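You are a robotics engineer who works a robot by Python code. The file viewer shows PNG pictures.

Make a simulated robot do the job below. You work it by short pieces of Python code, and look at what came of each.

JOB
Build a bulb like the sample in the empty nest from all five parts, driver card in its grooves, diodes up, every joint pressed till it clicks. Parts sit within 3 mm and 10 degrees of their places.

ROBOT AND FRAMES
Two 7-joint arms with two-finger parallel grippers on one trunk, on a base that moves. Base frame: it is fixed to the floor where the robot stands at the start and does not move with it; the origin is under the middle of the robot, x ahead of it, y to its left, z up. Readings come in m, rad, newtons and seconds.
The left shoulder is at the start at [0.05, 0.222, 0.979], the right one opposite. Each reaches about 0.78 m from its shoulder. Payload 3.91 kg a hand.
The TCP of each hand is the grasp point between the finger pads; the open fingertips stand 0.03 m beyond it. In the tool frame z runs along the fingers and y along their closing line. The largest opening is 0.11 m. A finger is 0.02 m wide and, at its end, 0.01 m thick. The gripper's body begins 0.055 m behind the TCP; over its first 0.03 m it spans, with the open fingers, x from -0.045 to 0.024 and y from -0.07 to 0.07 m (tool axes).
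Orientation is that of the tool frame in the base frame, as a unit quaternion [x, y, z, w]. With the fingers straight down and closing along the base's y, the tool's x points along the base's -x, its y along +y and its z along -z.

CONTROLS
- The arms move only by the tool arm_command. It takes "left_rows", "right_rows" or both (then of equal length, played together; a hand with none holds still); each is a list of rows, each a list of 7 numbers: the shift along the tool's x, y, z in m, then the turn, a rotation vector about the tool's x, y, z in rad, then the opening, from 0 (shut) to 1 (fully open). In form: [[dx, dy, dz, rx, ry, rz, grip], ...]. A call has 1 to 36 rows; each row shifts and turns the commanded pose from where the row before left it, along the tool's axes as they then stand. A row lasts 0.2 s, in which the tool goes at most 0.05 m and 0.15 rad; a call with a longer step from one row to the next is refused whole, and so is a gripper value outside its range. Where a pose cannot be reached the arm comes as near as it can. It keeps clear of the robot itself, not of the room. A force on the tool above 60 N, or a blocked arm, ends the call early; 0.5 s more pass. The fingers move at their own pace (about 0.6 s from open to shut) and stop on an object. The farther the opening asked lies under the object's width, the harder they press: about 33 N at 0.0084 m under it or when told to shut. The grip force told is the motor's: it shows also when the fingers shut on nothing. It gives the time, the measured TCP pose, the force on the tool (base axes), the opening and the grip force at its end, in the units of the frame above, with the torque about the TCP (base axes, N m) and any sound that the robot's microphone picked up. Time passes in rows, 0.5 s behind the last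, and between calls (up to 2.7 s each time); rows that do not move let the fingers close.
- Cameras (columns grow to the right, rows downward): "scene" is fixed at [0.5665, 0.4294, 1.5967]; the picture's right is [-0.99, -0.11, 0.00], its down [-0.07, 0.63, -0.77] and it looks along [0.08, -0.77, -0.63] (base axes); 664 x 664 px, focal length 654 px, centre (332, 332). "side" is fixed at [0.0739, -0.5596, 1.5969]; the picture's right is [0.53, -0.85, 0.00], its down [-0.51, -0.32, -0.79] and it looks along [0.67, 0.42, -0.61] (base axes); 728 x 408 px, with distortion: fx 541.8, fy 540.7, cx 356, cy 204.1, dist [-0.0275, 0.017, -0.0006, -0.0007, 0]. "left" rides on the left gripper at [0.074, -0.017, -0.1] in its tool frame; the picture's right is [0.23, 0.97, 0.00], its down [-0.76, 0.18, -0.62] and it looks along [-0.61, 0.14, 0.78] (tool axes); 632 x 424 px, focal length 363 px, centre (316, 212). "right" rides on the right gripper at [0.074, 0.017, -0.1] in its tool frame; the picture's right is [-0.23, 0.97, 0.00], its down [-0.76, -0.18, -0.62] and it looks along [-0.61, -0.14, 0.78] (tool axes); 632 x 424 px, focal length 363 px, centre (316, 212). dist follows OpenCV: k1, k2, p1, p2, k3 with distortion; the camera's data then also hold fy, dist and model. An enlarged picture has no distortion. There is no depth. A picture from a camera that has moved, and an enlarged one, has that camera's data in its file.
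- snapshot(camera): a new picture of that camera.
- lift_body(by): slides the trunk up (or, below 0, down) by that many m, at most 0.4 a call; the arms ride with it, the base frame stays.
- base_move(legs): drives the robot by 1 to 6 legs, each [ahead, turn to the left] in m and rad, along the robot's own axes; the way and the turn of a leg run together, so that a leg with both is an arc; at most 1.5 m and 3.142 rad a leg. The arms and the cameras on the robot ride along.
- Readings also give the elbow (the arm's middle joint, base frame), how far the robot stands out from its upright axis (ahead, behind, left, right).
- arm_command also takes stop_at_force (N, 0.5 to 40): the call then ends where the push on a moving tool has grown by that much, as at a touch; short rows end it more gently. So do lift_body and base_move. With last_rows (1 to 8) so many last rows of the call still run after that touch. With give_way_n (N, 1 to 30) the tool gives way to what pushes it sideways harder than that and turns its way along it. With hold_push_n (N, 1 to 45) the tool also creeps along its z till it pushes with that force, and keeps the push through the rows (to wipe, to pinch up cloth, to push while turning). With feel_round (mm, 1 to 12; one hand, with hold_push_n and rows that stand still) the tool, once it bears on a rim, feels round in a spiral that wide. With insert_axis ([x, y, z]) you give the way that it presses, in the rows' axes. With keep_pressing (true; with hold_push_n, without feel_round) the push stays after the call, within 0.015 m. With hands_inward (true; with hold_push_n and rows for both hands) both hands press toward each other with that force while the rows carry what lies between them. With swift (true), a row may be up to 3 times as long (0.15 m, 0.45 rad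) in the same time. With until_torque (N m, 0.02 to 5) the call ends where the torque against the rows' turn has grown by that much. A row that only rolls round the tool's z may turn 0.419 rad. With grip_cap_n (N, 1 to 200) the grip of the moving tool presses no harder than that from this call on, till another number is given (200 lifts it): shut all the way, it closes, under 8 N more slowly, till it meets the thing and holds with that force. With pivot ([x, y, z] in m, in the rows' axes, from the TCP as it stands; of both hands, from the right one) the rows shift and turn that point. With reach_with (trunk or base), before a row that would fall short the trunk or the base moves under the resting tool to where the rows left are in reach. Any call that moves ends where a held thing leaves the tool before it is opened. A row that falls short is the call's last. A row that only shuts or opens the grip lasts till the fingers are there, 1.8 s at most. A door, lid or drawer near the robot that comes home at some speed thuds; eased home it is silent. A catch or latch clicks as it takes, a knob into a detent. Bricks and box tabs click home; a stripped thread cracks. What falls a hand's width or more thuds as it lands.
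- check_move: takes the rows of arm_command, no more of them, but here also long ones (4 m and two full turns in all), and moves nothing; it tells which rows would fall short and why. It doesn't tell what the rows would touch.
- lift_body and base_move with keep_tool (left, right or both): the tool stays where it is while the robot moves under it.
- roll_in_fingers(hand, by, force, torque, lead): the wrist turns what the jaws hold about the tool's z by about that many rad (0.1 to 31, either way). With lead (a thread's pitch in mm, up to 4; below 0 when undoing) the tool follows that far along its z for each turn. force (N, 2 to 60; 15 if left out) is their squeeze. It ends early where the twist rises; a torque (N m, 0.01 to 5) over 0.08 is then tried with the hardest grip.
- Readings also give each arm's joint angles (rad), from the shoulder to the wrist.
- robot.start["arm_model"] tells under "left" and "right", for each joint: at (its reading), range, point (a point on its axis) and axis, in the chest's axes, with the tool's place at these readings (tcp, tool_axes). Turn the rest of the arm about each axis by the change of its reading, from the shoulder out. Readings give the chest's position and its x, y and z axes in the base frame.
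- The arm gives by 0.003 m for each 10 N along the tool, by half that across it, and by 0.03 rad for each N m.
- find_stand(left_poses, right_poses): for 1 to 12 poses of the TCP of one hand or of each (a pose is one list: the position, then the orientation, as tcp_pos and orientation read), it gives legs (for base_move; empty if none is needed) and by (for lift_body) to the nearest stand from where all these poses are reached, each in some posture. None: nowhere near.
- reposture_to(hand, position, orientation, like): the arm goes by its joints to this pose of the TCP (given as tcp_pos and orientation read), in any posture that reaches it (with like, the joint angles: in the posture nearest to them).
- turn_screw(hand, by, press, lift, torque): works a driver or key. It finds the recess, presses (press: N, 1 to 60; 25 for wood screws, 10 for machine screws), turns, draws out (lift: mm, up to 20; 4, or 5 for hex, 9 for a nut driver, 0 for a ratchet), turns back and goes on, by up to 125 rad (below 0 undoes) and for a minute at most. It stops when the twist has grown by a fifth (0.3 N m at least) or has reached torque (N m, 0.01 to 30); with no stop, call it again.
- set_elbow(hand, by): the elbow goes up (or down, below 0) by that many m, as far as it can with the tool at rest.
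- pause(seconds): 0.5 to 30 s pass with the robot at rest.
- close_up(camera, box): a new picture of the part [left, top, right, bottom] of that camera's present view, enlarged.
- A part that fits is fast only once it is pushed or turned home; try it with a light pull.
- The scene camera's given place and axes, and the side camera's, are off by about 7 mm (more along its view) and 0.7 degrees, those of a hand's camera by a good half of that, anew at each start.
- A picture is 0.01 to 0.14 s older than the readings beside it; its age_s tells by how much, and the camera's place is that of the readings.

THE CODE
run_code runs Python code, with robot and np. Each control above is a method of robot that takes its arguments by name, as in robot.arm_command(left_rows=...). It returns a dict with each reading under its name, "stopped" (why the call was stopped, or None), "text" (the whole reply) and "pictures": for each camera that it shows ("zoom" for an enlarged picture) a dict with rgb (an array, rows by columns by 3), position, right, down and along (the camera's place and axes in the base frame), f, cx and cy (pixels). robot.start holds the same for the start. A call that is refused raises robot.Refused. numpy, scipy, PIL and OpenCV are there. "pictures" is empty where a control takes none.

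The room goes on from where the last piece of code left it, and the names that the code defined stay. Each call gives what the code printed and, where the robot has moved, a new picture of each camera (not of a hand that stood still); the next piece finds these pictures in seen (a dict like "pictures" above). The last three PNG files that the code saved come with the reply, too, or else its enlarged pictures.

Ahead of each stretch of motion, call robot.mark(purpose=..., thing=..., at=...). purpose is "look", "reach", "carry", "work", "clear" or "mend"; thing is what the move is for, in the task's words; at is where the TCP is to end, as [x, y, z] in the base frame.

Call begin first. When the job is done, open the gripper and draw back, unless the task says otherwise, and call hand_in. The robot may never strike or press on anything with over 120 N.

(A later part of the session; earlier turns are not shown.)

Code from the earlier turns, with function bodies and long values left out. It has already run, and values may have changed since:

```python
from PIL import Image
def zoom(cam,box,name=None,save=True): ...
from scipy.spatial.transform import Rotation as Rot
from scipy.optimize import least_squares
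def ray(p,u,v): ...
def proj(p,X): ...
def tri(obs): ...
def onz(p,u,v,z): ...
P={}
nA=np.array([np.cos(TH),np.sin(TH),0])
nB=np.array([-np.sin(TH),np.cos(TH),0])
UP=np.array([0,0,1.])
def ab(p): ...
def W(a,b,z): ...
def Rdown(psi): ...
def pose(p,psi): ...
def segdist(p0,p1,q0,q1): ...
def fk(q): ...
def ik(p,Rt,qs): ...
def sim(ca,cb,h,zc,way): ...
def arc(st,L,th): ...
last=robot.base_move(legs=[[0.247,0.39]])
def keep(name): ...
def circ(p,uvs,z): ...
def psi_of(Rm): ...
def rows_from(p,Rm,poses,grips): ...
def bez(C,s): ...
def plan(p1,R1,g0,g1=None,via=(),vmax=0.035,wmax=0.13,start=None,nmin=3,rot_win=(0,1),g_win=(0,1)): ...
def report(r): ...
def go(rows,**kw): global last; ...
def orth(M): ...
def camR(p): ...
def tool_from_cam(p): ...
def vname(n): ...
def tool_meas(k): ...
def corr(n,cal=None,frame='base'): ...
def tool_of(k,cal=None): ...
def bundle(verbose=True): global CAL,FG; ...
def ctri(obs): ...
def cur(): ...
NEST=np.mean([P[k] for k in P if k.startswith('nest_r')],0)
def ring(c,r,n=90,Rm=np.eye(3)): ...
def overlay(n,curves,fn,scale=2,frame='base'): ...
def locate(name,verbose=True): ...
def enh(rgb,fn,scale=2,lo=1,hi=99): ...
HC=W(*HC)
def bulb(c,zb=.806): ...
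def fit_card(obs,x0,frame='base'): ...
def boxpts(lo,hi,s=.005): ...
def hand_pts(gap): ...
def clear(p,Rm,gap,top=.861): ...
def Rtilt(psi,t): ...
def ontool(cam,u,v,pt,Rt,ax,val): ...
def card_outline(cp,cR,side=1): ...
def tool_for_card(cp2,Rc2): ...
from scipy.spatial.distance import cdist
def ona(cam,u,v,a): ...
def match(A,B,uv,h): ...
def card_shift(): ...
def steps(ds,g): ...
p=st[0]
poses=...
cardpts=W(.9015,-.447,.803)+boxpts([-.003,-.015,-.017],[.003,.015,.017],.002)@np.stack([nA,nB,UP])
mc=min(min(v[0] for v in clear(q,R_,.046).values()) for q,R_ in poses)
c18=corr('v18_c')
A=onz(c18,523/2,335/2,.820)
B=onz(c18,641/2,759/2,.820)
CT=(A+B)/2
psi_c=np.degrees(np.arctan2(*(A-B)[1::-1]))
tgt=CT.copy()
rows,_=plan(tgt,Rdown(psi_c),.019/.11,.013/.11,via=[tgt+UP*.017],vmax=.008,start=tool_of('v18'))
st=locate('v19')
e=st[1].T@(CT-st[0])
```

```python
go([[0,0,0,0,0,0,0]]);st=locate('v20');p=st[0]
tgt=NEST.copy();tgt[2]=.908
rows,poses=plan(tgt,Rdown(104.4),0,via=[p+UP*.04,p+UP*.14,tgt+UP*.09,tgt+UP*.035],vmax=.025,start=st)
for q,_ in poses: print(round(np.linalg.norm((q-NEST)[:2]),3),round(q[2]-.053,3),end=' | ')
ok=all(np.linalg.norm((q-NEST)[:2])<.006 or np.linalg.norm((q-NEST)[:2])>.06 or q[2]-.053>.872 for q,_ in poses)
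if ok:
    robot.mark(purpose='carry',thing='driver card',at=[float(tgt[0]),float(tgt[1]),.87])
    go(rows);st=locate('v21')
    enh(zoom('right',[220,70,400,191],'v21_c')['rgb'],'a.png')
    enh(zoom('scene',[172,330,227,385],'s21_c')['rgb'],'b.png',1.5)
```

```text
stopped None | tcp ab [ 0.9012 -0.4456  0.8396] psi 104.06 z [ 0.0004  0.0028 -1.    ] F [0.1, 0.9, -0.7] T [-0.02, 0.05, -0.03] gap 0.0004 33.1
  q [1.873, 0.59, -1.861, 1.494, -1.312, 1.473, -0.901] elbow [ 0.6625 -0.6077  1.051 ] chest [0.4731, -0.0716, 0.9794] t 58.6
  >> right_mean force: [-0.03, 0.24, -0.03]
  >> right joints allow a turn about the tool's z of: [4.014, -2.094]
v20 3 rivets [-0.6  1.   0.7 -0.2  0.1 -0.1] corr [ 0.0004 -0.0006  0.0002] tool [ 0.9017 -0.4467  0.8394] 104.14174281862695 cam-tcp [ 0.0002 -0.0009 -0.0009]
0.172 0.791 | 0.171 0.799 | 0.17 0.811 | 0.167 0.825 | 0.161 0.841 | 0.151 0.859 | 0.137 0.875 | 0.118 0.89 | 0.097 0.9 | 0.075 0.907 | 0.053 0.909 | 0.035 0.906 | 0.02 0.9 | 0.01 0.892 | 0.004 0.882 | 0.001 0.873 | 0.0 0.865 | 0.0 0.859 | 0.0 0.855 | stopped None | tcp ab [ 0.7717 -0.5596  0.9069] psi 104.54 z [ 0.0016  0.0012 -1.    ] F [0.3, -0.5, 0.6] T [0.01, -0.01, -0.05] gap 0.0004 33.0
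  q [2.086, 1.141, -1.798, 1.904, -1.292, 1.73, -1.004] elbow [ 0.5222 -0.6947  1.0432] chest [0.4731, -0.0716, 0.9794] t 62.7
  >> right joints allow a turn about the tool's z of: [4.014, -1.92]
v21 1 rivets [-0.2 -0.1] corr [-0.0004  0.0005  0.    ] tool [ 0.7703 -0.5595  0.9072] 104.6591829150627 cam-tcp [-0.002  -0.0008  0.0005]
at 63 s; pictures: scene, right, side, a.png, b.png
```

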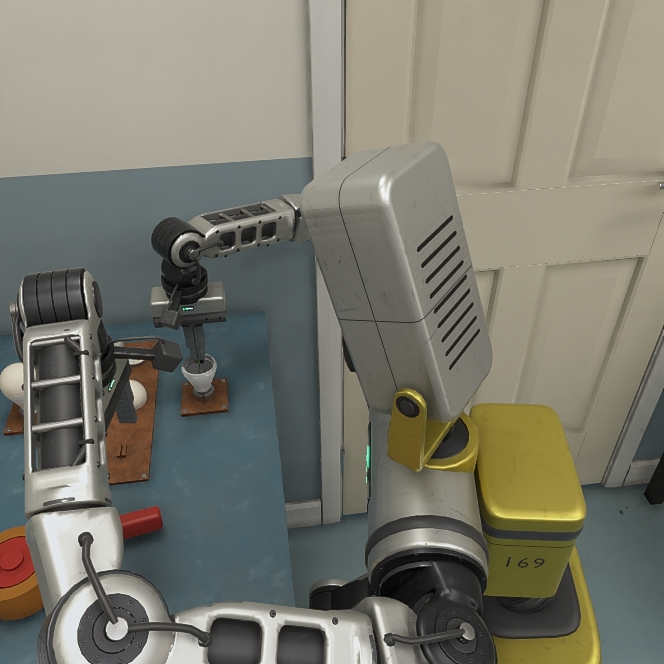

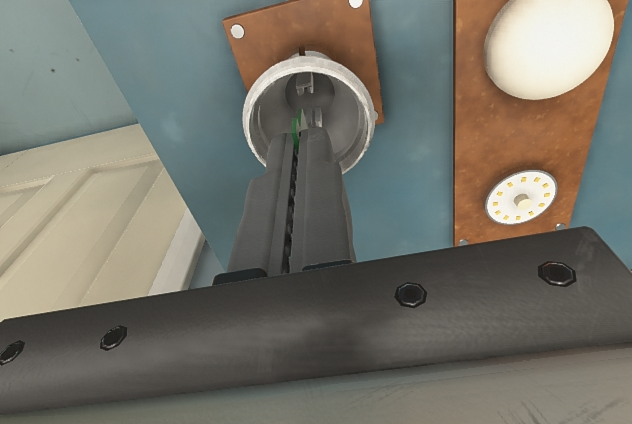

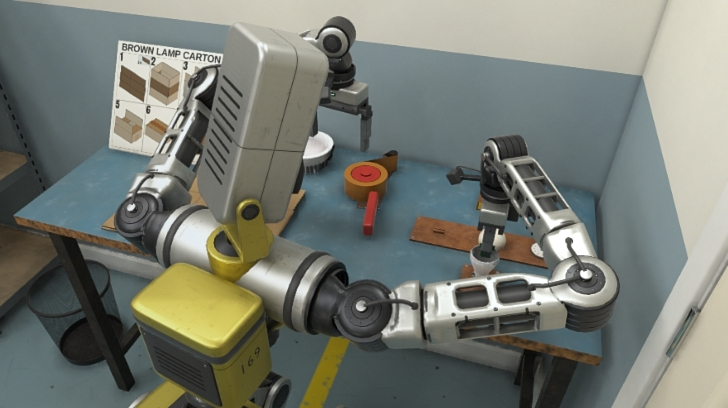

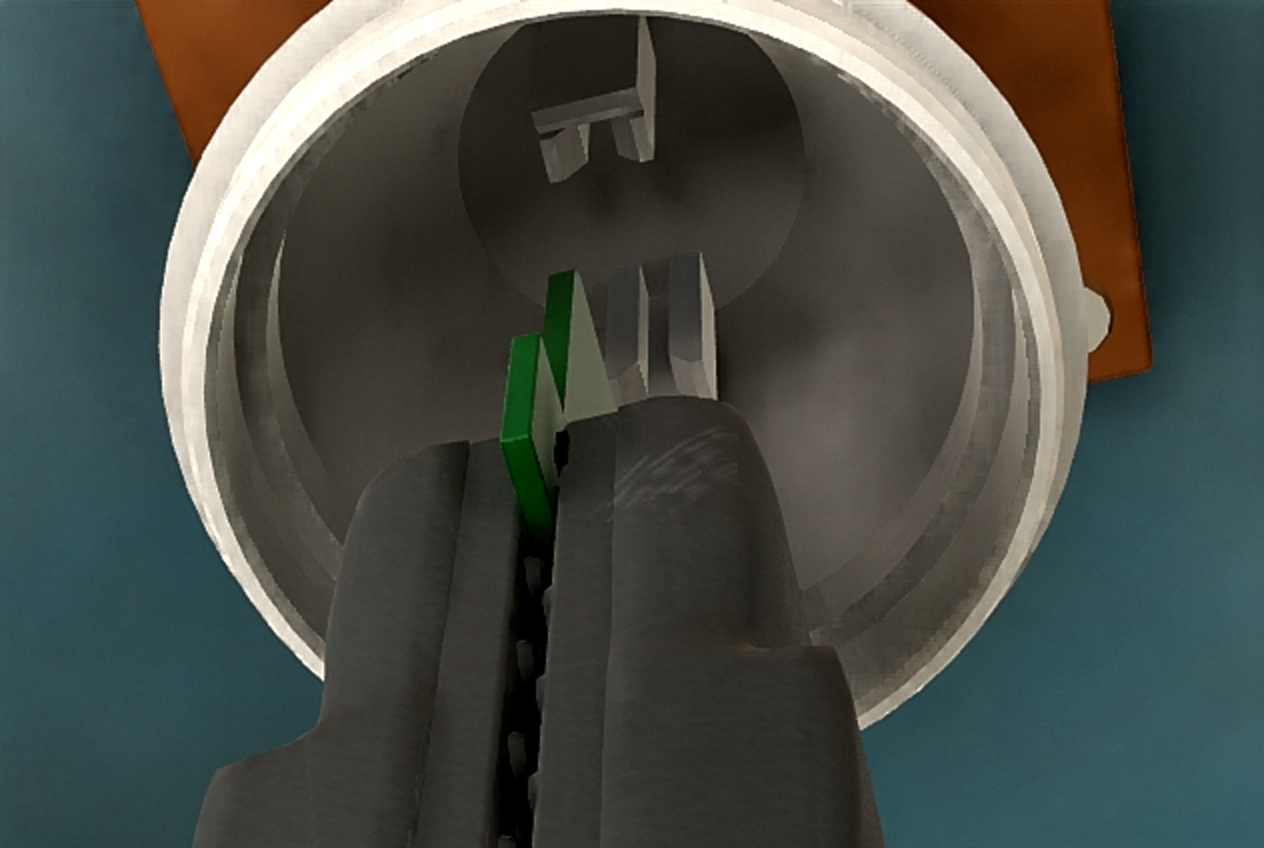

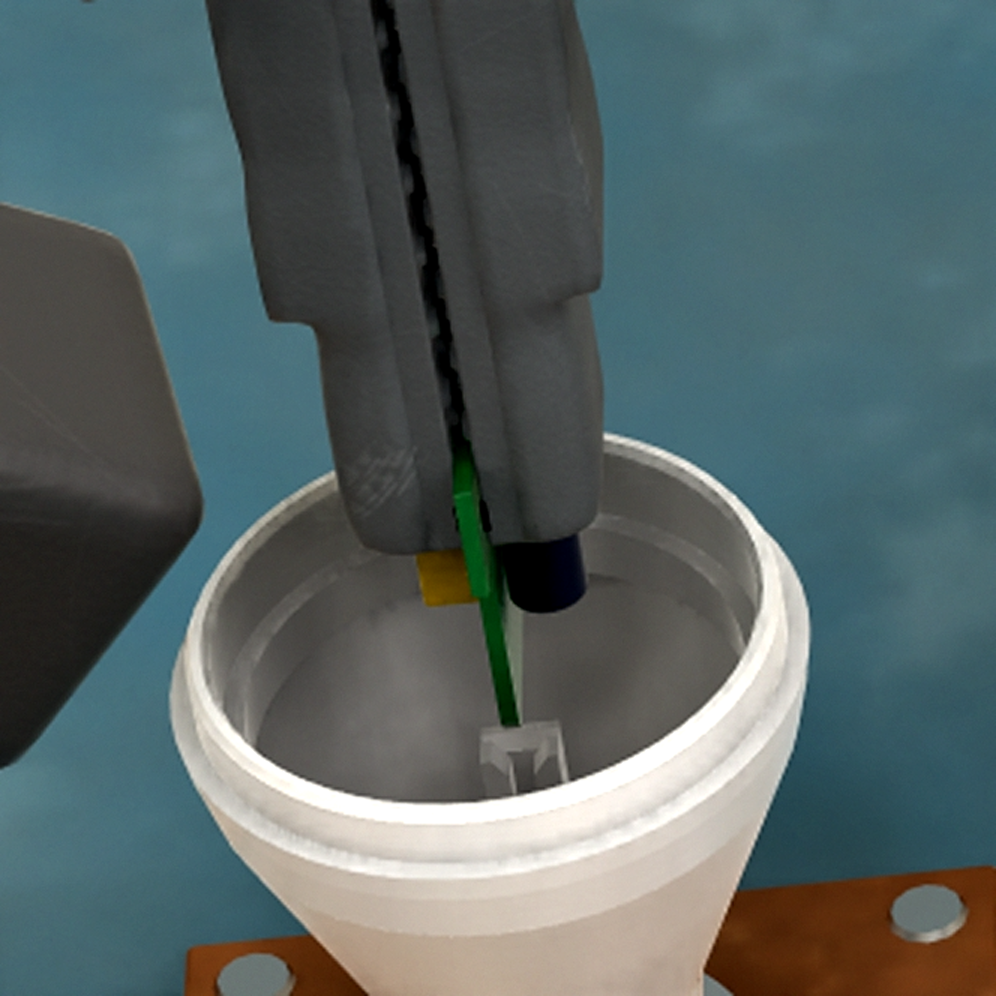

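```python
c=corr('v21_c');s_=corr('s21_c');gz=.8371
n1,n2=onz(c,531/2,114/2,gz),onz(c,638/2,88/2,gz);print('near groove',ab(n1),ab(n2),ab((n1+n2)/2-nB*.0123))
f1,f2=onz(s_,480/1.5,730/1.5,gz),onz(s_,559/1.5,721/1.5,gz);print('far groove (scene)',ab(f1),ab(f2),ab((f1+f2)/2+nB*.0123))
print('far slot',ab(onz(c,638/2,362/2,gz-.002)),ab(onz(c,669/2,355/2,gz-.002)))
rim=circ(c,[(185/2,380/2),(1064/2,380/2),(860/2,728/2),(325/2,684/2),(300/2,112/2)],.8605);print('rim',rim)
print('rim in',circ(c,[(204/2,380/2),(1040/2,380/2),(630/2,10/2),(325/2,655/2),(855/2,708/2)],.8605))
t_,e=ctri([('v21_c',516/2,440/2),('s21_c',465/1.5,492/1.5)]);print('card top near',ab(t_),e)
b_,e=ctri([('v21_c',562/2,272/2),('s21_c',510/1.5,726/1.5)]);print('card bottom near',ab(b_),e)
st=tool_of('v21');zt_=st[0][2]-.0194
print('hand cam:',ab(onz(c,516/2,440/2,zt_)-nB*.015),ab(onz(c,562/2,272/2,zt_-.0325)-nB*.010))
print('scene   :',ab(onz(s_,465/1.5,492/1.5,zt_)-nB*.015),ab(onz(s_,510/1.5,726/1.5,zt_-.0325)-nB*.010))
dlt=((n1+n2)/2-nB*.0123)-(onz(c,562/2,272/2,zt_-.0325)-nB*.010);dlt[2]=0;print('shift',ab(dlt))
if np.linalg.norm(dlt)<.004:
    tgt=st[0]+dlt;tgt[2]=.8935
    rows,_=plan(tgt,Rdown(104.5),0,via=[tgt+UP*.008],vmax=.005,start=st)
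    go(rows);st=locate('v22')
    enh(zoom('right',[240,80,360,161],'v22_c')['rgb'],'a.png')
    enh(zoom('scene',[172,335,227,390],'s22_c')['rgb'],'b.png',1.5)
```

```text
near groove [ 0.7685 -0.5463  0.8371] [ 0.7759 -0.5462  0.8371] [ 0.7722 -0.5586  0.8371]
far groove (scene) [ 0.7759 -0.5707  0.8371] [ 0.7684 -0.5709  0.8371] [ 0.7721 -0.5585  0.8371]
far slot [ 0.7711 -0.5659  0.8351] [ 0.7734 -0.5659  0.8351]
rim (array([ 0.7722, -0.5589,  0.8605]), np.float64(0.05432603127250025))
rim in (array([ 0.7721, -0.5588,  0.8605]), np.float64(0.051449148784572254))
card top near [ 0.7702 -0.5452  0.8885] [0.0003, 0.0003]
card bottom near [ 0.7704 -0.5501  0.8556] [0.0, 0.0]
hand cam: [ 0.7703 -0.5604  0.8878] [ 0.7703 -0.5602  0.8553]
scene   : [ 0.7701 -0.5613  0.8878] [ 0.7704 -0.5604  0.8553]
shift [0.0019 0.0016 0.    ]
stopped None | tcp ab [ 0.7735 -0.5566  0.8936] psi 104.13 z [ 0.0016  0.0012 -1.    ] F [-1.0, 0.2, 0.0] T [-0.02, 0.0, 0.01] gap 0.0004 33.7
  q [2.096, 1.134, -1.854, 1.916, -1.3, 1.682, -0.991] elbow [ 0.5225 -0.6942  1.0471] chest [0.4736, -0.0714, 0.9784] t 63.9
  >> right joints allow a turn about the tool's z of: [4.014, -1.92]
v22 2 rivets [-0.  -0.4 -0.1  0.7] corr [-0.0003 -0.0003  0.0002] tool [ 0.7728 -0.5568  0.8939] 104.06385366791056 cam-tcp [-0.0005  0.0002  0.0002]
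at 64 s; pictures: scene, right, side, a.png, b.png
```

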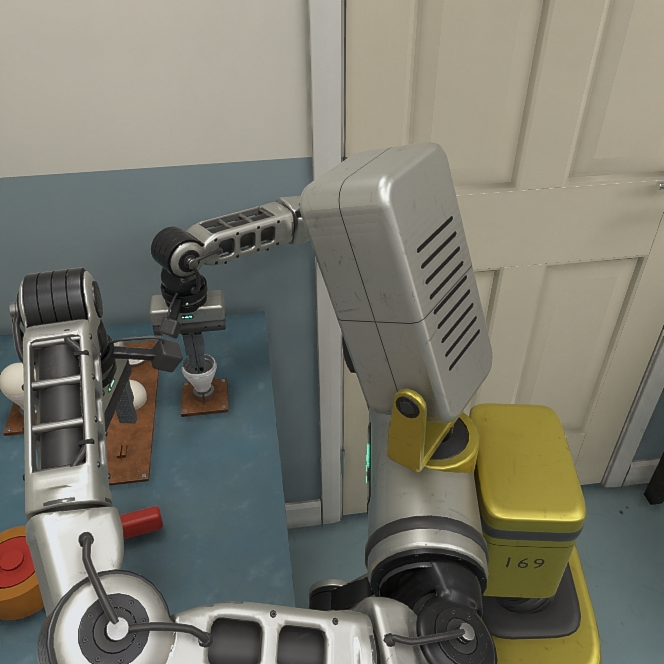

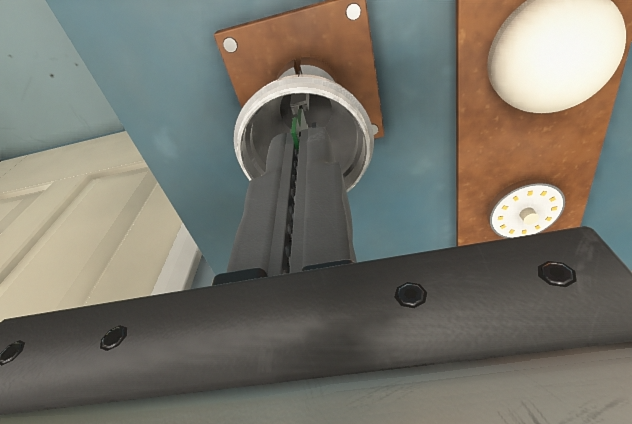

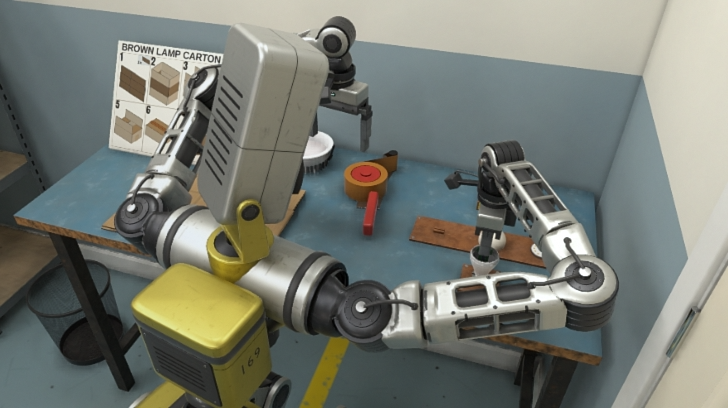

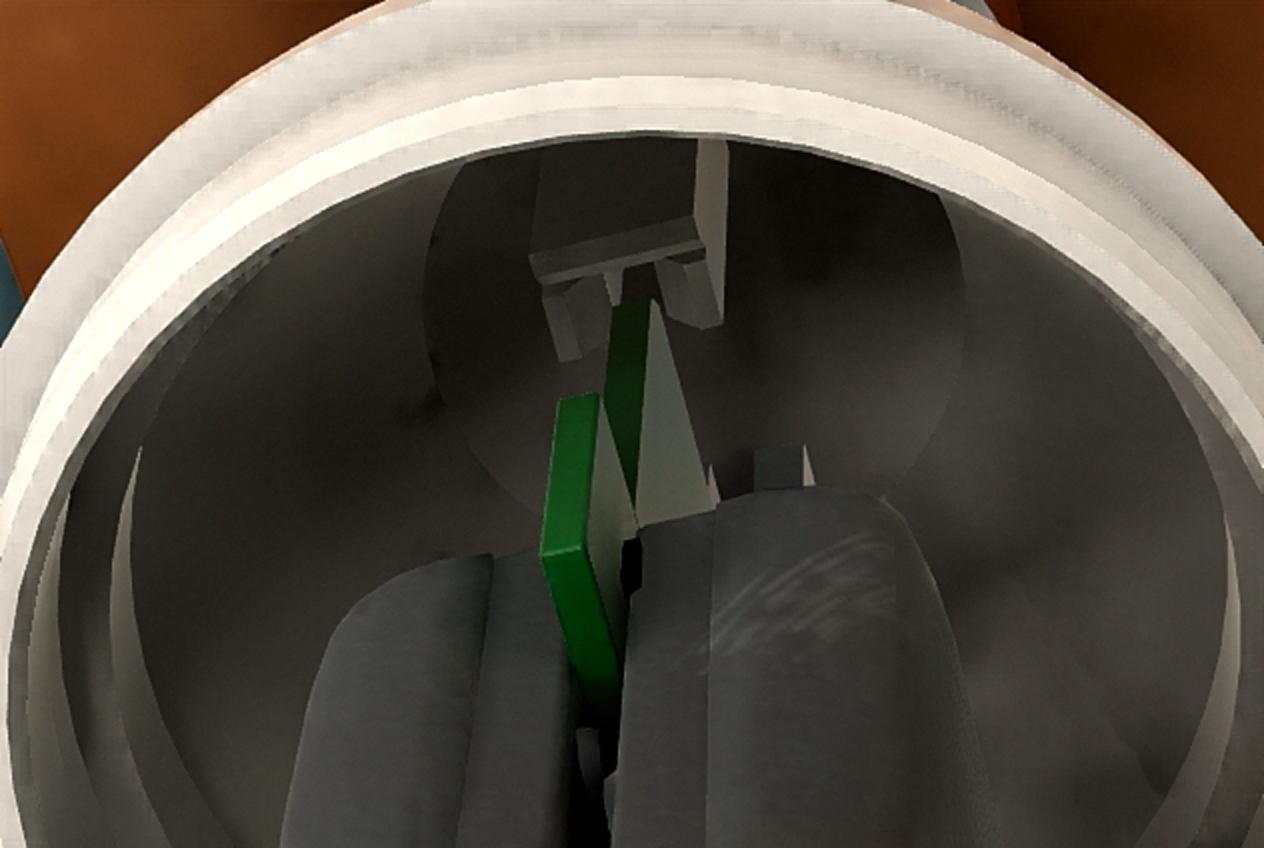

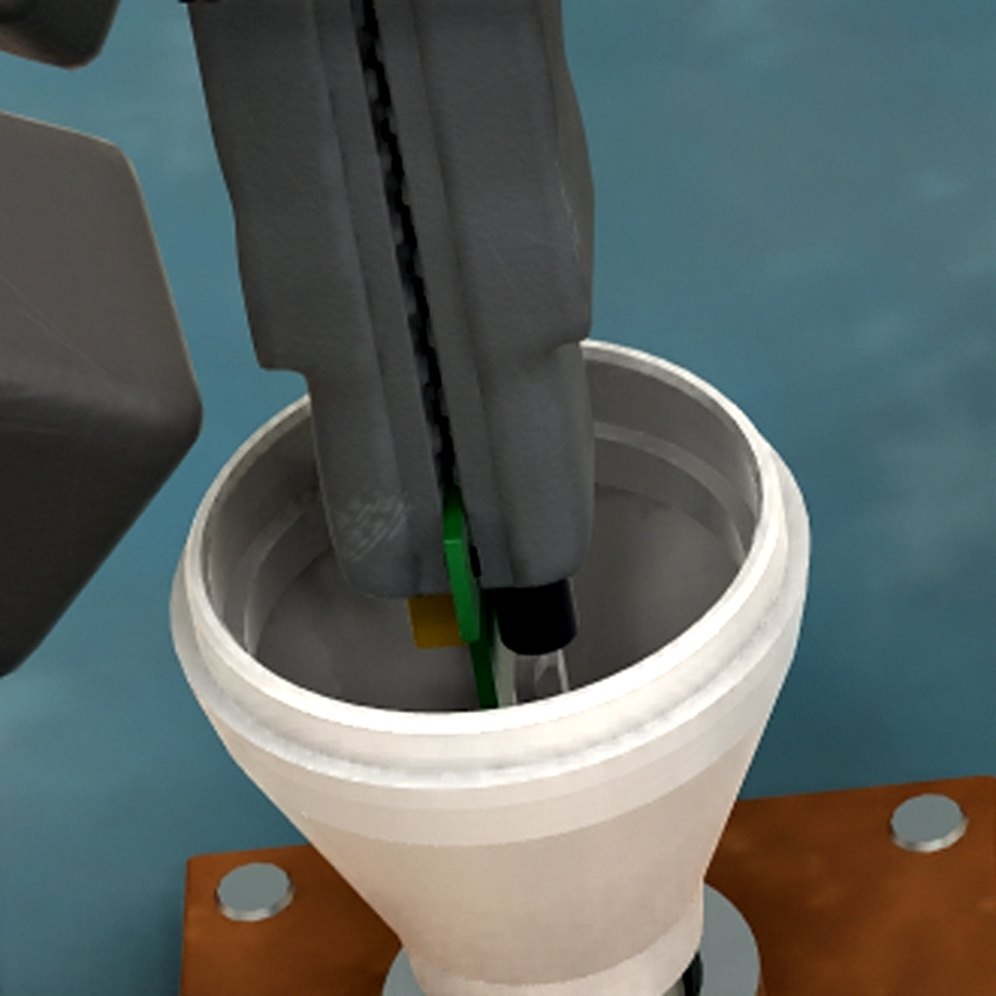

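```python
c=corr('v22_c');st=tool_of('v22');zt_=st[0][2]-.0191
n1,n2=onz(c,529/2,256/2,gz),onz(c,693/2,215/2,gz)
dlt=((n1+n2)/2-nB*.0123)-(onz(c,631/2,303/2,zt_-.0325)-nB*.010);dlt[2]=0;print('shift',ab(dlt))
if np.linalg.norm(dlt)<.002:
    p=st[0]+dlt*.8;t2=p.copy();t2[2]=.865
    robot.mark(purpose='work',thing='driver card into its grooves',at=[float(p[0]),float(p[1]),.869])
    rows,_=plan(t2,Rdown(104.3),0,via=[p-UP*.001,p-UP*.003],vmax=.0035,start=st)
    go(rows,stop_at_force=8);st=locate('v23')
    enh(zoom('right',[210,80,400,207],'v23_c')['rgb'],'a.png')
    enh(zoom('scene',[172,345,227,400],'s23_c')['rgb'],'b.png',1.5)
```

```text
shift [-0.0008 -0.0013  0.    ]
stopped stopped in row 17 (right hand): the force on the tool changed by as much as was asked; the commanded pose now lies on the row's line, as far along as the tool got | tcp ab [ 0.7717 -0.5578  0.8702] psi 104.54 z [ 0.0056 -0.0007 -1.    ] F [0.3, -0.2, 0.9] T [0.0, 0.03, 0.01] gap 0.0004 33.1
  q [2.046, 1.159, -1.866, 1.944, -1.349, 1.63, -1.0] elbow [ 0.5198 -0.6967  1.0364] chest [0.4736, -0.0714, 0.9783] t 68.1
  >> right joints allow a turn about the tool's z of: [4.014, -1.92]
  >> stopped in row 17 (right hand): the force on the tool changed by as much as was asked; the commanded pose now lies on the row's line, as far along as the tool got
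v23 2 rivets [ 0.1 -0.3  0.2  0.5] corr [ 0.001  -0.0006  0.0001] tool [ 0.7724 -0.5589  0.8701] 104.5577544103023 cam-tcp [-0.0005 -0.0008 -0.0005]
at 68 s; pictures: scene, right, side, a.png, b.png
```

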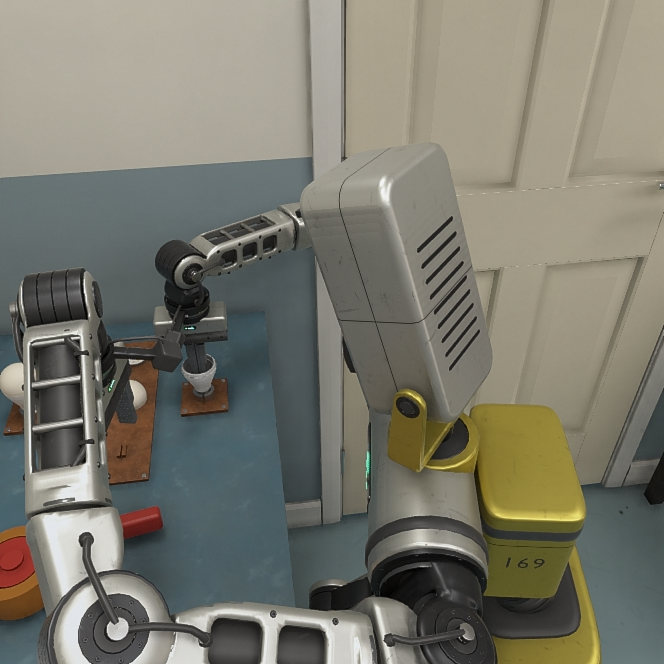

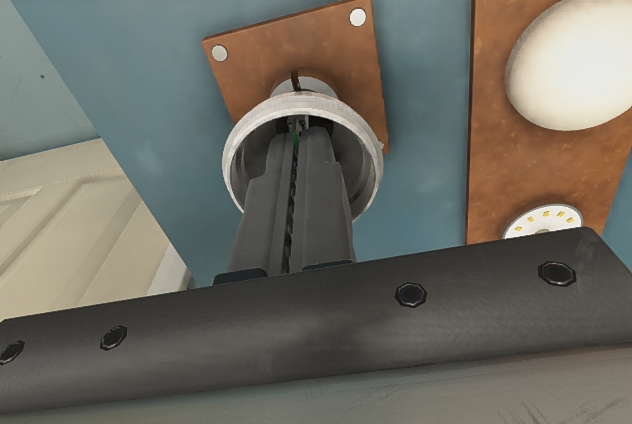

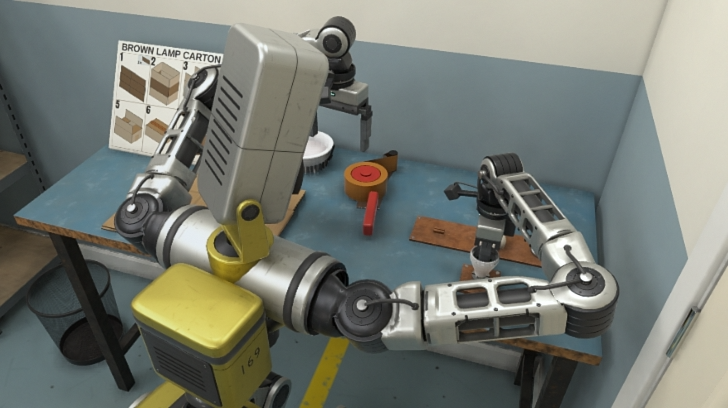

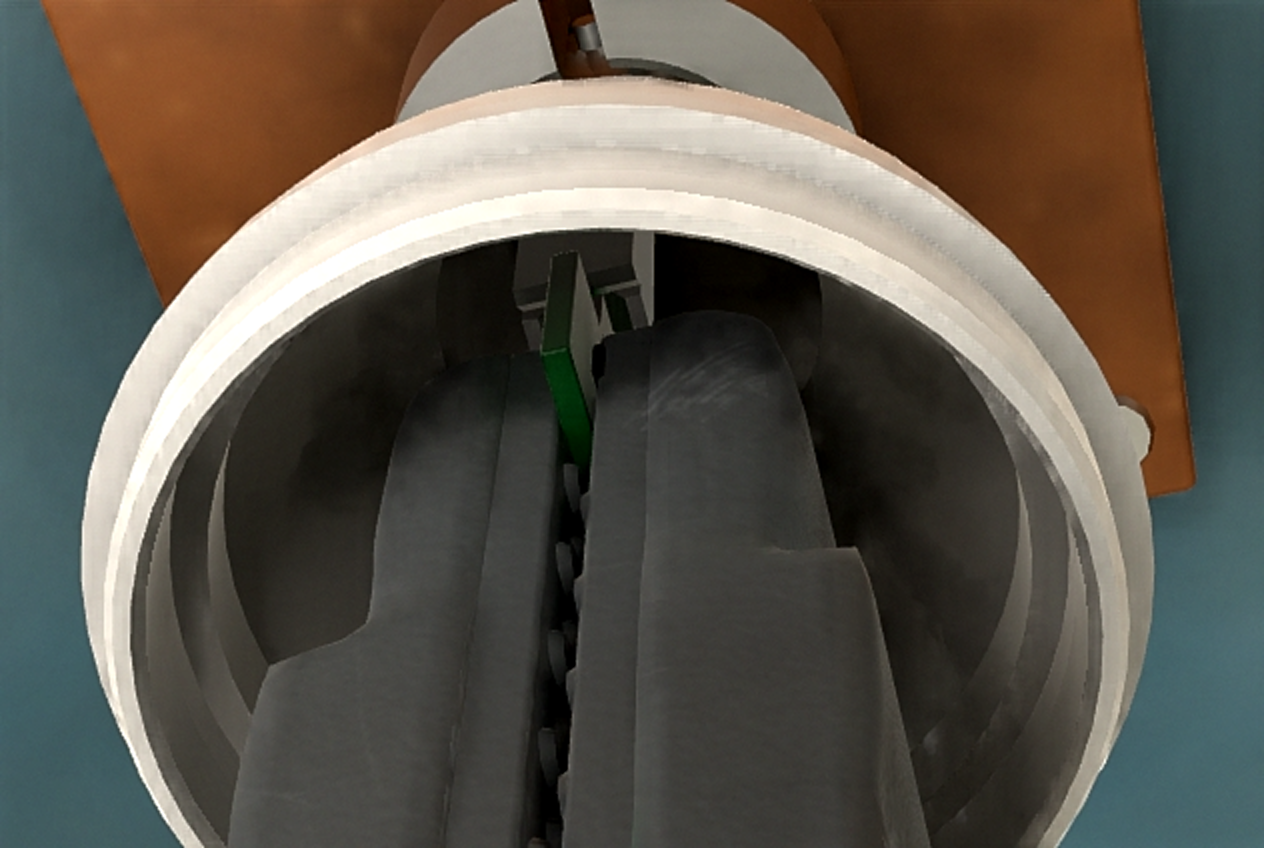

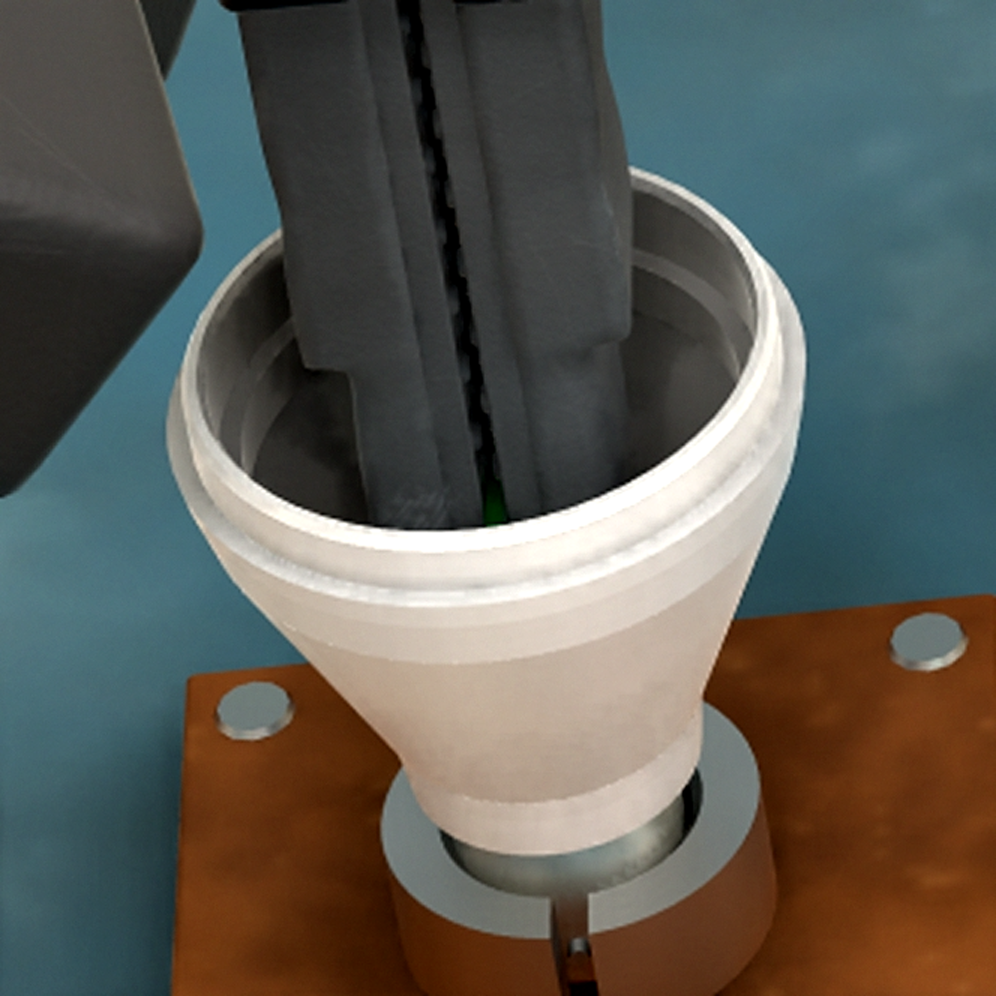

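```python
go(steps([(0,0,-.001)]*7,0),stop_at_force=18);st=locate('v24')
enh(zoom('right',[210,80,400,207],'v24_c')['rgb'],'a.png')
```

```text
stopped None | tcp ab [ 0.7717 -0.5574  0.8697] psi 104.54 z [ 0.0056 -0.0007 -1.    ] F [-0.5, 0.8, 14.9] T [0.01, -0.01, -0.02] gap 0.0004 32.9
  q [2.039, 1.157, -1.862, 1.941, -1.351, 1.63, -1.002] elbow [ 0.5199 -0.6967  1.0337] chest [0.4729, -0.0704, 0.9797] t 69.9
  >> right joints allow a turn about the tool's z of: [4.014, -1.92]
v24 2 rivets [-0.1 -0.2  0.1  0.2] corr [ 0.0002  0.0001 -0.0001] tool [ 0.7724 -0.5585  0.8697] 104.60907767383773 cam-tcp [ 0.0011 -0.0023  0.0002]
at 70 s; pictures: scene, side, a.png
```

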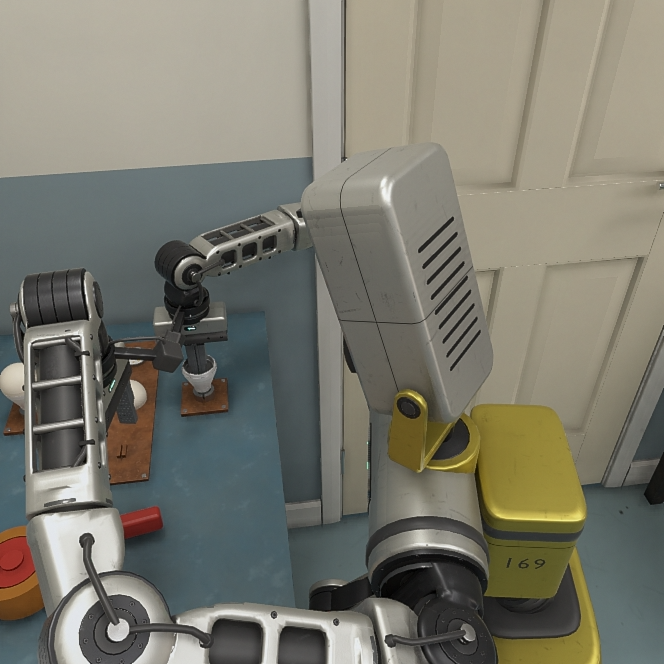

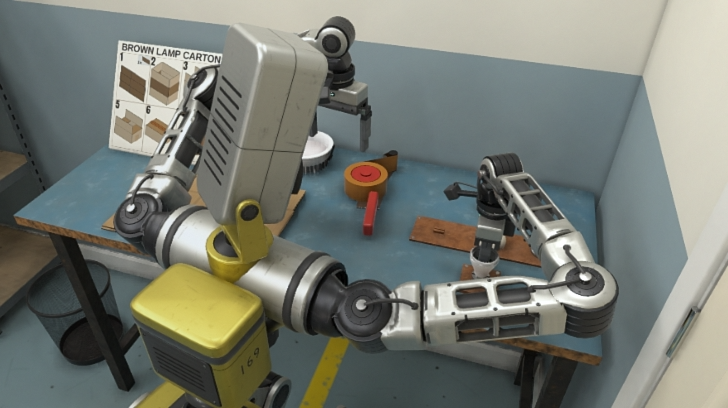

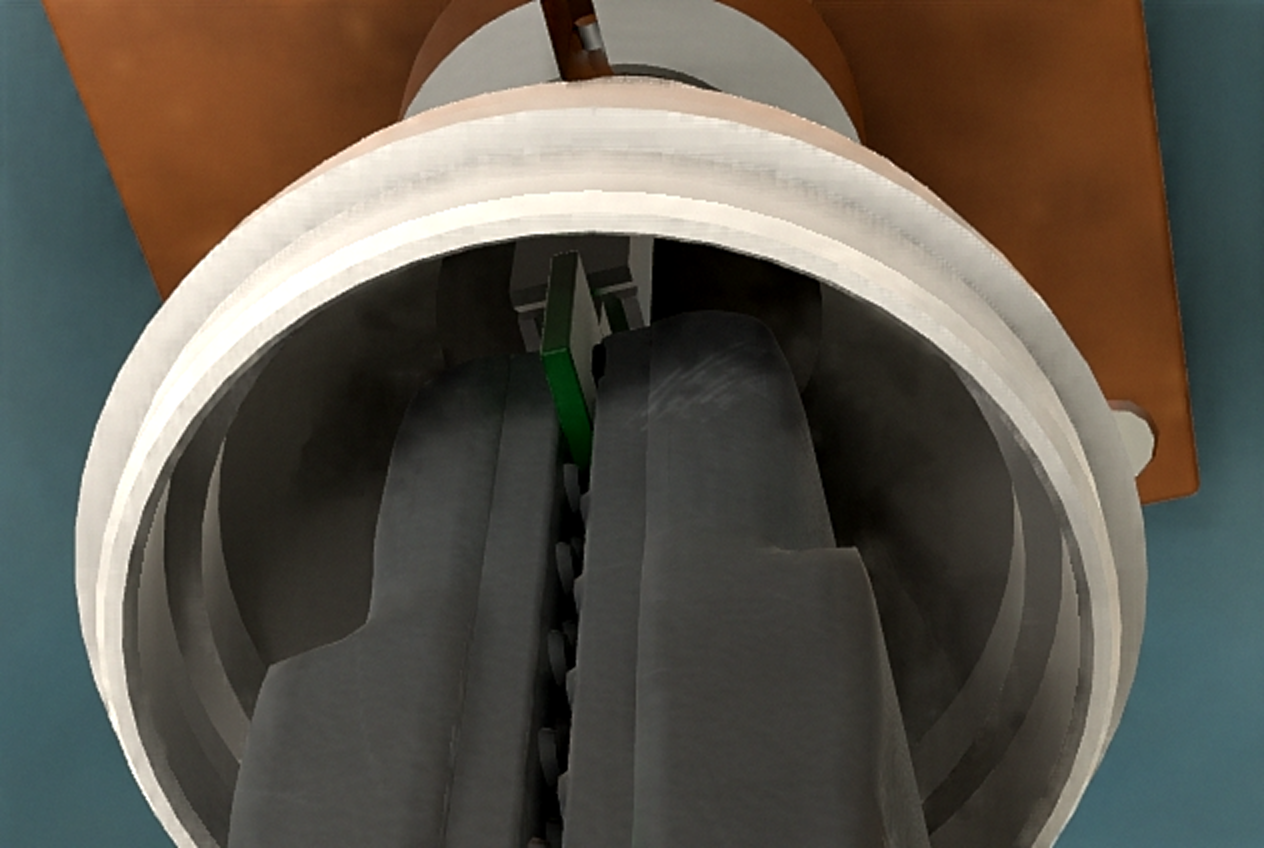

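```python
from scipy.spatial.distance import cdist
def fit_rz(obs,c,r0,z0):
    f=lambda x:np.array([cdist(proj(corr(n),ring([c[0],c[1],x[1]],x[0],4000)),[[u,v]]).min() for n,u,v in obs])
    s=least_squares(f,[r0,z0],x_scale=.001,diff_step=1e-4);return s.x,s.fun.round(1)
print('ledge inner edge',fit_rz([('v6_h2',650/2,704/2),('v6_h2',355/2,400/2),('v6_h2',924/2,420/2),('d_house',612/2,199/2),('s_house',590/1.6,221/1.6)],HC,.023,.829))
print('floor',fit_rz([('v6_gr',370/2,340/2),('v6_gr',938/2,360/2),('v6_gr',500/2,583/2),('v6_gr',440/2,158/2),('v6_gr',850/2,552/2),('v6_gr',850/2,152/2)],HC,.013,.794))
print('rim on tray',HC[2],'rim in nest .8605; card top now',tool_of('v24')[0][2]-.0191,'bottom',tool_of('v24')[0][2]-.0531)
```

```text
ledge inner edge (array([0.0224, 0.8308]), array([0.2, 1.5, 1.6, 0.9, 0.5]))
floor (array([0.0131, 0.7937]), array([0.2, 1. , 0.4, 0.2, 1.1, 0.7]))
rim on tray 0.8378106778094436 rim in nest .8605; card top now 0.8506272229520778 bottom 0.8166272229520778
at 70 s; pictures: none, as the robot has not moved
```

```python
go(steps([(0,0,-.0012)]*3,0),stop_at_force=12);st=locate('v25')
```

```text
stopped None | tcp ab [ 0.7722 -0.5575  0.8691] psi 104.38 z [ 0.0049 -0.0063 -1.    ] F [0.5, -1.8, 23.9] T [-0.17, 0.03, -0.03] gap 0.0004 32.7
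  q [2.037, 1.155, -1.862, 1.944, -1.356, 1.63, -0.995] elbow [ 0.5199 -0.6967  1.0337] chest [0.4725, -0.0704, 0.9797] t 70.8
  >> right joints allow a turn about the tool's z of: [4.014, -1.92]
v25 2 rivets [ 0.2 -0.3 -0.1  0.3] corr [ 0.0003 -0.      0.0002] tool [ 0.7725 -0.5578  0.8695] 104.54273461954585 cam-tcp [-0.0001 -0.0007  0.0003]
at 71 s; pictures: scene, side, 254_zoom.png, 255_zoom.png, 256_zoom.png
```

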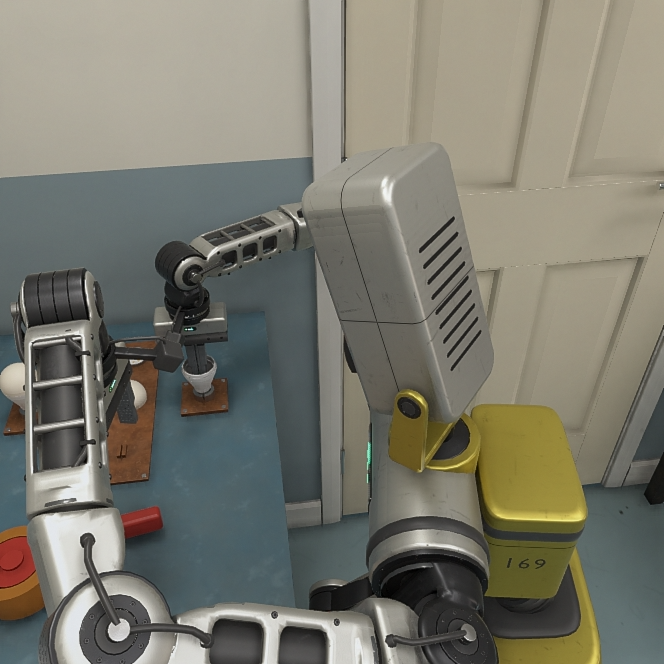

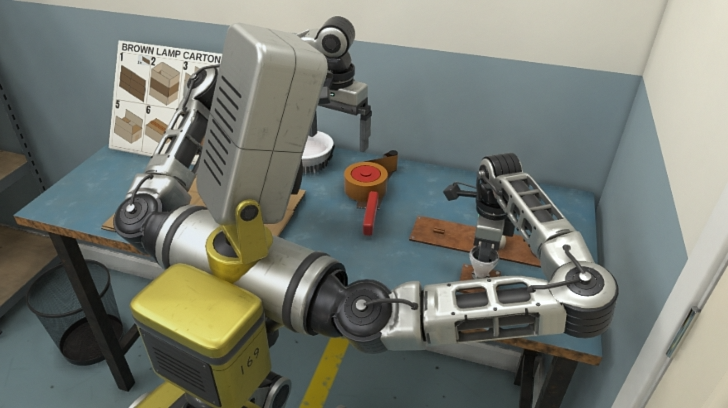

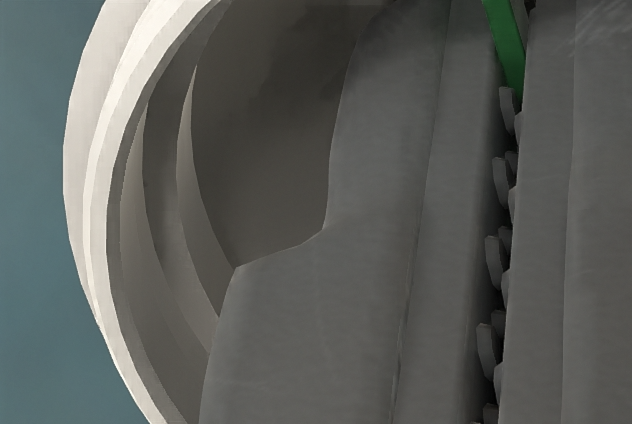

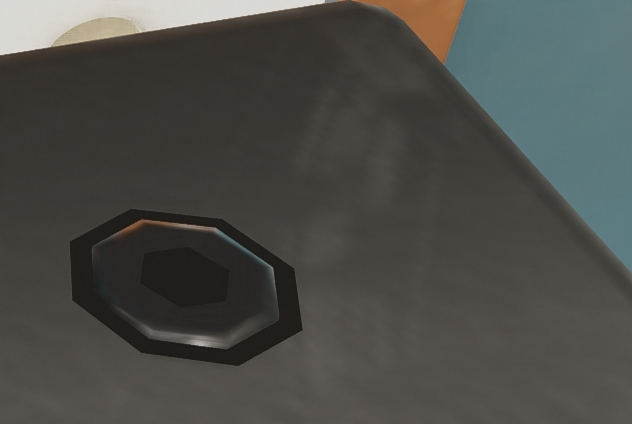

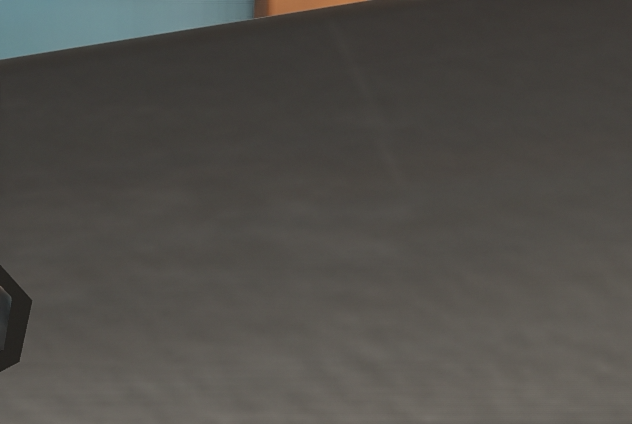

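```python
robot.mark(purpose='clear',thing='driver card',at=list(map(float,st[0]+UP*.04)))
go(steps([(0,0,.0049)]*2,0))
if abs(last['right_ft_force'][2])<5 and last['right_tcp_pos'][2]<.8725:
    go([[0,0,0,0,0,0,.008/.11]]);st=locate('v26');p=st[0]
    KN=P['knob'].copy();print('knob',ab(KN))
    tgt=KN.copy();tgt[2]=.85
    rows,poses=plan(tgt,Rdown(104.4),.008/.11,.024/.11,via=[p+UP*.05,p+UP*.09,tgt+UP*.06],vmax=.025,start=st,g_win=(.4,1))
    for q,_ in poses: print(round(np.linalg.norm((q-NEST)[:2]),3),round(q[2]-.03,3),end=' | ')
    ok=all(np.linalg.norm((q-p)[:2])<.003 or np.linalg.norm((q-NEST)[:2])>.07 or q[2]-.03>.872 for q,_ in poses)
    if ok:
        robot.mark(purpose='reach',thing='diode board',at=[float(KN[0]),float(KN[1]),.824])
        go(rows);st=locate('v27')
        Image.fromarray(zoom('right',[205,55,415,196],'v27_b')['rgb']).resize((1264,848),Image.BICUBIC).save('a.png')
        enh(zoom('scene',[172,345,227,400],'s27_c')['rgb'],'b.png',1.5)
```

```text
stopped None | tcp ab [ 0.7722 -0.558   0.8696] psi 104.54 z [-0.0012  0.0016 -1.    ] F [-0.1, 0.3, 1.8] T [0.03, -0.05, 0.01] gap 0.0004 33.8
  q [2.037, 1.154, -1.857, 1.939, -1.347, 1.639, -0.998] elbow [ 0.5212 -0.6985  1.0349] chest [0.4733, -0.0706, 0.9789] t 71.5
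  >> right joints allow a turn about the tool's z of: [4.014, -1.92]
stopped None | tcp ab [ 0.7726 -0.5586  0.8681] psi 104.54 z [-0.0016 -0.0012 -1.    ] F [0.2, -0.5, 0.4] T [0.01, 0.01, -0.02] gap 0.0087 0.1
  q [2.035, 1.154, -1.859, 1.941, -1.349, 1.637, -0.997] elbow [ 0.5212 -0.6985  1.0349] chest [0.4734, -0.0707, 0.9792] t 72.1
  >> right_mean force: [0.38, -0.1, 1.03]
  >> right joints allow a turn about the tool's z of: [4.014, -1.92]
v26 2 rivets [ 0.  -0.5 -0.2  0.7] corr [-0.0003  0.      0.0002] tool [ 0.7722 -0.5584  0.8688] 104.53269995211569 cam-tcp [-0.      0.0004  0.001 ]
knob [ 0.9014 -0.6784  0.8004]
0.001 0.844 | 0.001 0.852 | 0.001 0.861 | 0.003 0.87 | 0.008 0.879 | 0.016 0.887 | 0.028 0.892 | 0.045 0.894 | 0.066 0.893 | 0.089 0.888 | 0.112 0.88 | 0.133 0.87 | 0.151 0.858 | 0.164 0.846 | 0.172 0.835 | 0.175 0.826 | 0.176 0.82 |
at 72 s; pictures: scene, right, side, 264_zoom.png, 265_zoom.png, 266_zoom.png
```

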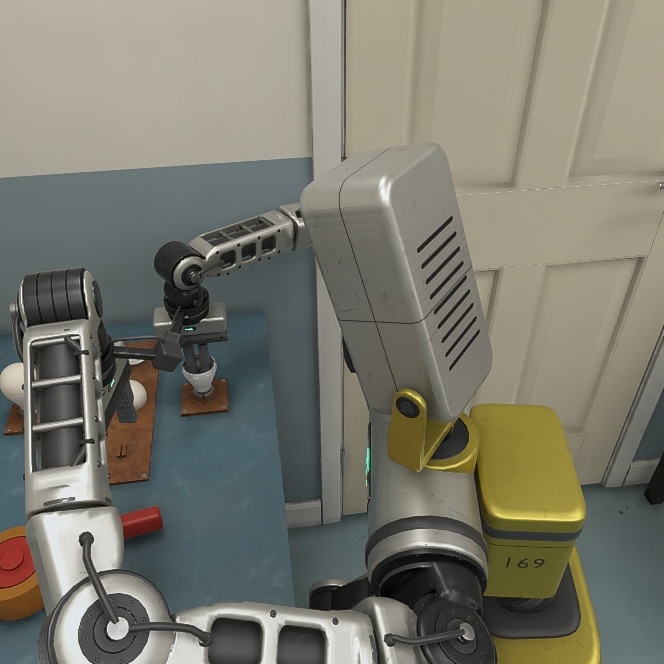

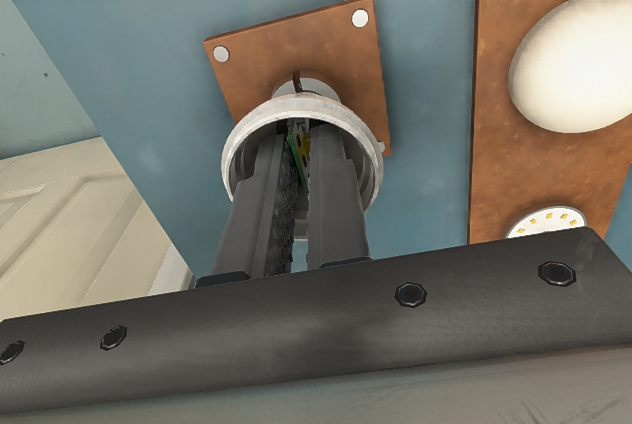

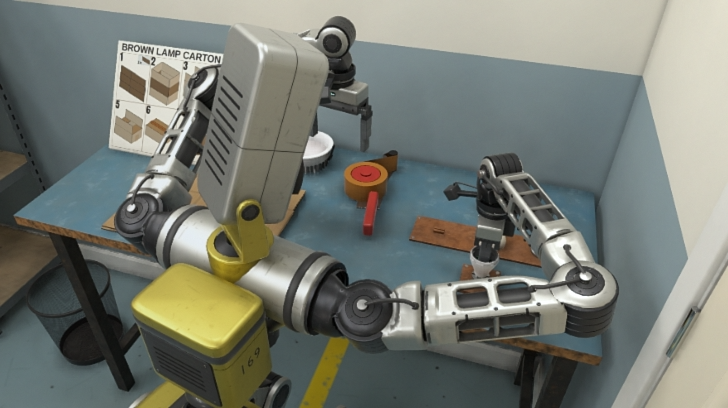

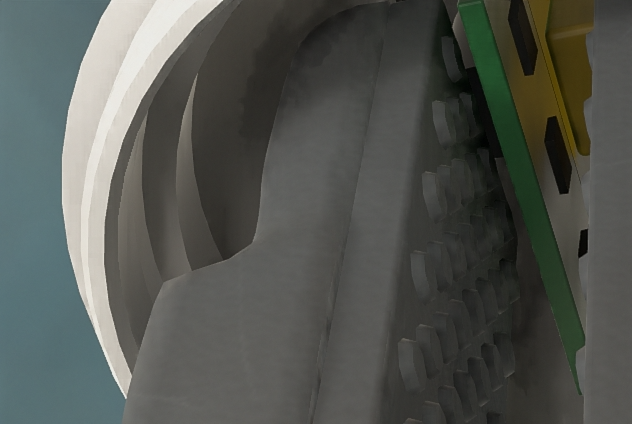

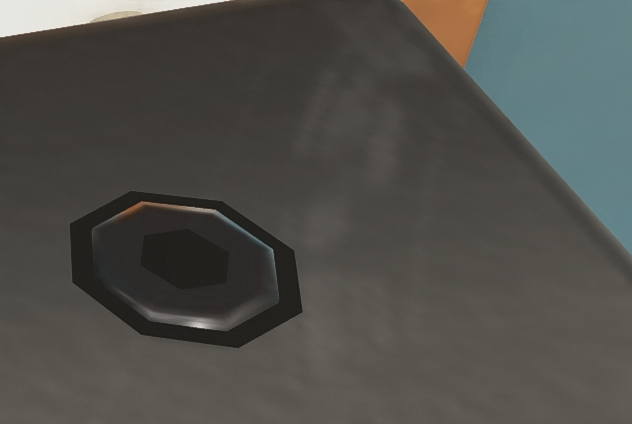

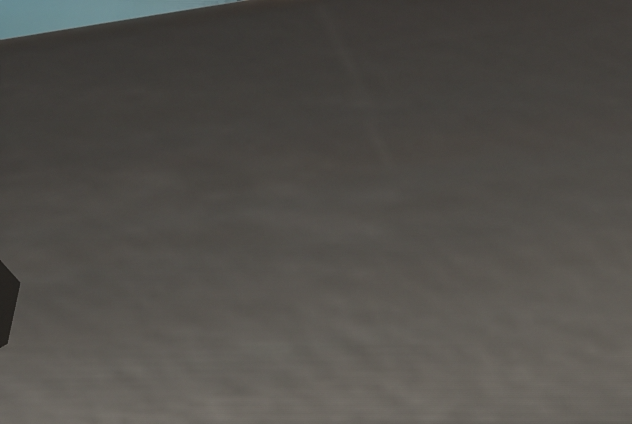

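```python
rows,poses=plan(tgt,Rdown(104.4),.008/.11,.024/.11,via=[p+UP*.055,p+UP*.095,tgt+UP*.06],vmax=.025,start=st,g_win=(.4,1))
robot.mark(purpose='reach',thing='diode board',at=[float(KN[0]),float(KN[1]),.824])
go(rows);st=locate('v27')
Image.fromarray(zoom('right',[205,55,415,196],'v27_b')['rgb']).resize((1264,848),Image.BICUBIC).save('a.png')
enh(zoom('scene',[172,345,227,400],'s27_c')['rgb'],'b.png',1.5)
```

```text
stopped None | tcp ab [ 0.9012 -0.6784  0.8512] psi 104.54 z [ 0.004  -0.0019 -1.    ] F [-0.3, 0.5, 0.3] T [0.0, -0.01, -0.02] gap 0.0244 0.0
  q [1.829, 0.836, -1.838, 1.045, -1.388, 1.592, -1.574] elbow [ 0.6106 -0.6602  1.0311] chest [0.4732, -0.0715, 0.9798] t 76.1
  >> right joints allow a turn about the tool's z of: [4.538, -1.396]
v27 1 rivets [-0.2 -0.3] corr [-0.0005  0.0006 -0.0004] tool [ 0.9008 -0.6783  0.8512] 104.44118075994065 cam-tcp [ 0.0003 -0.0011  0.001 ]
at 76 s; pictures: scene, right, side, a.png, b.png
```

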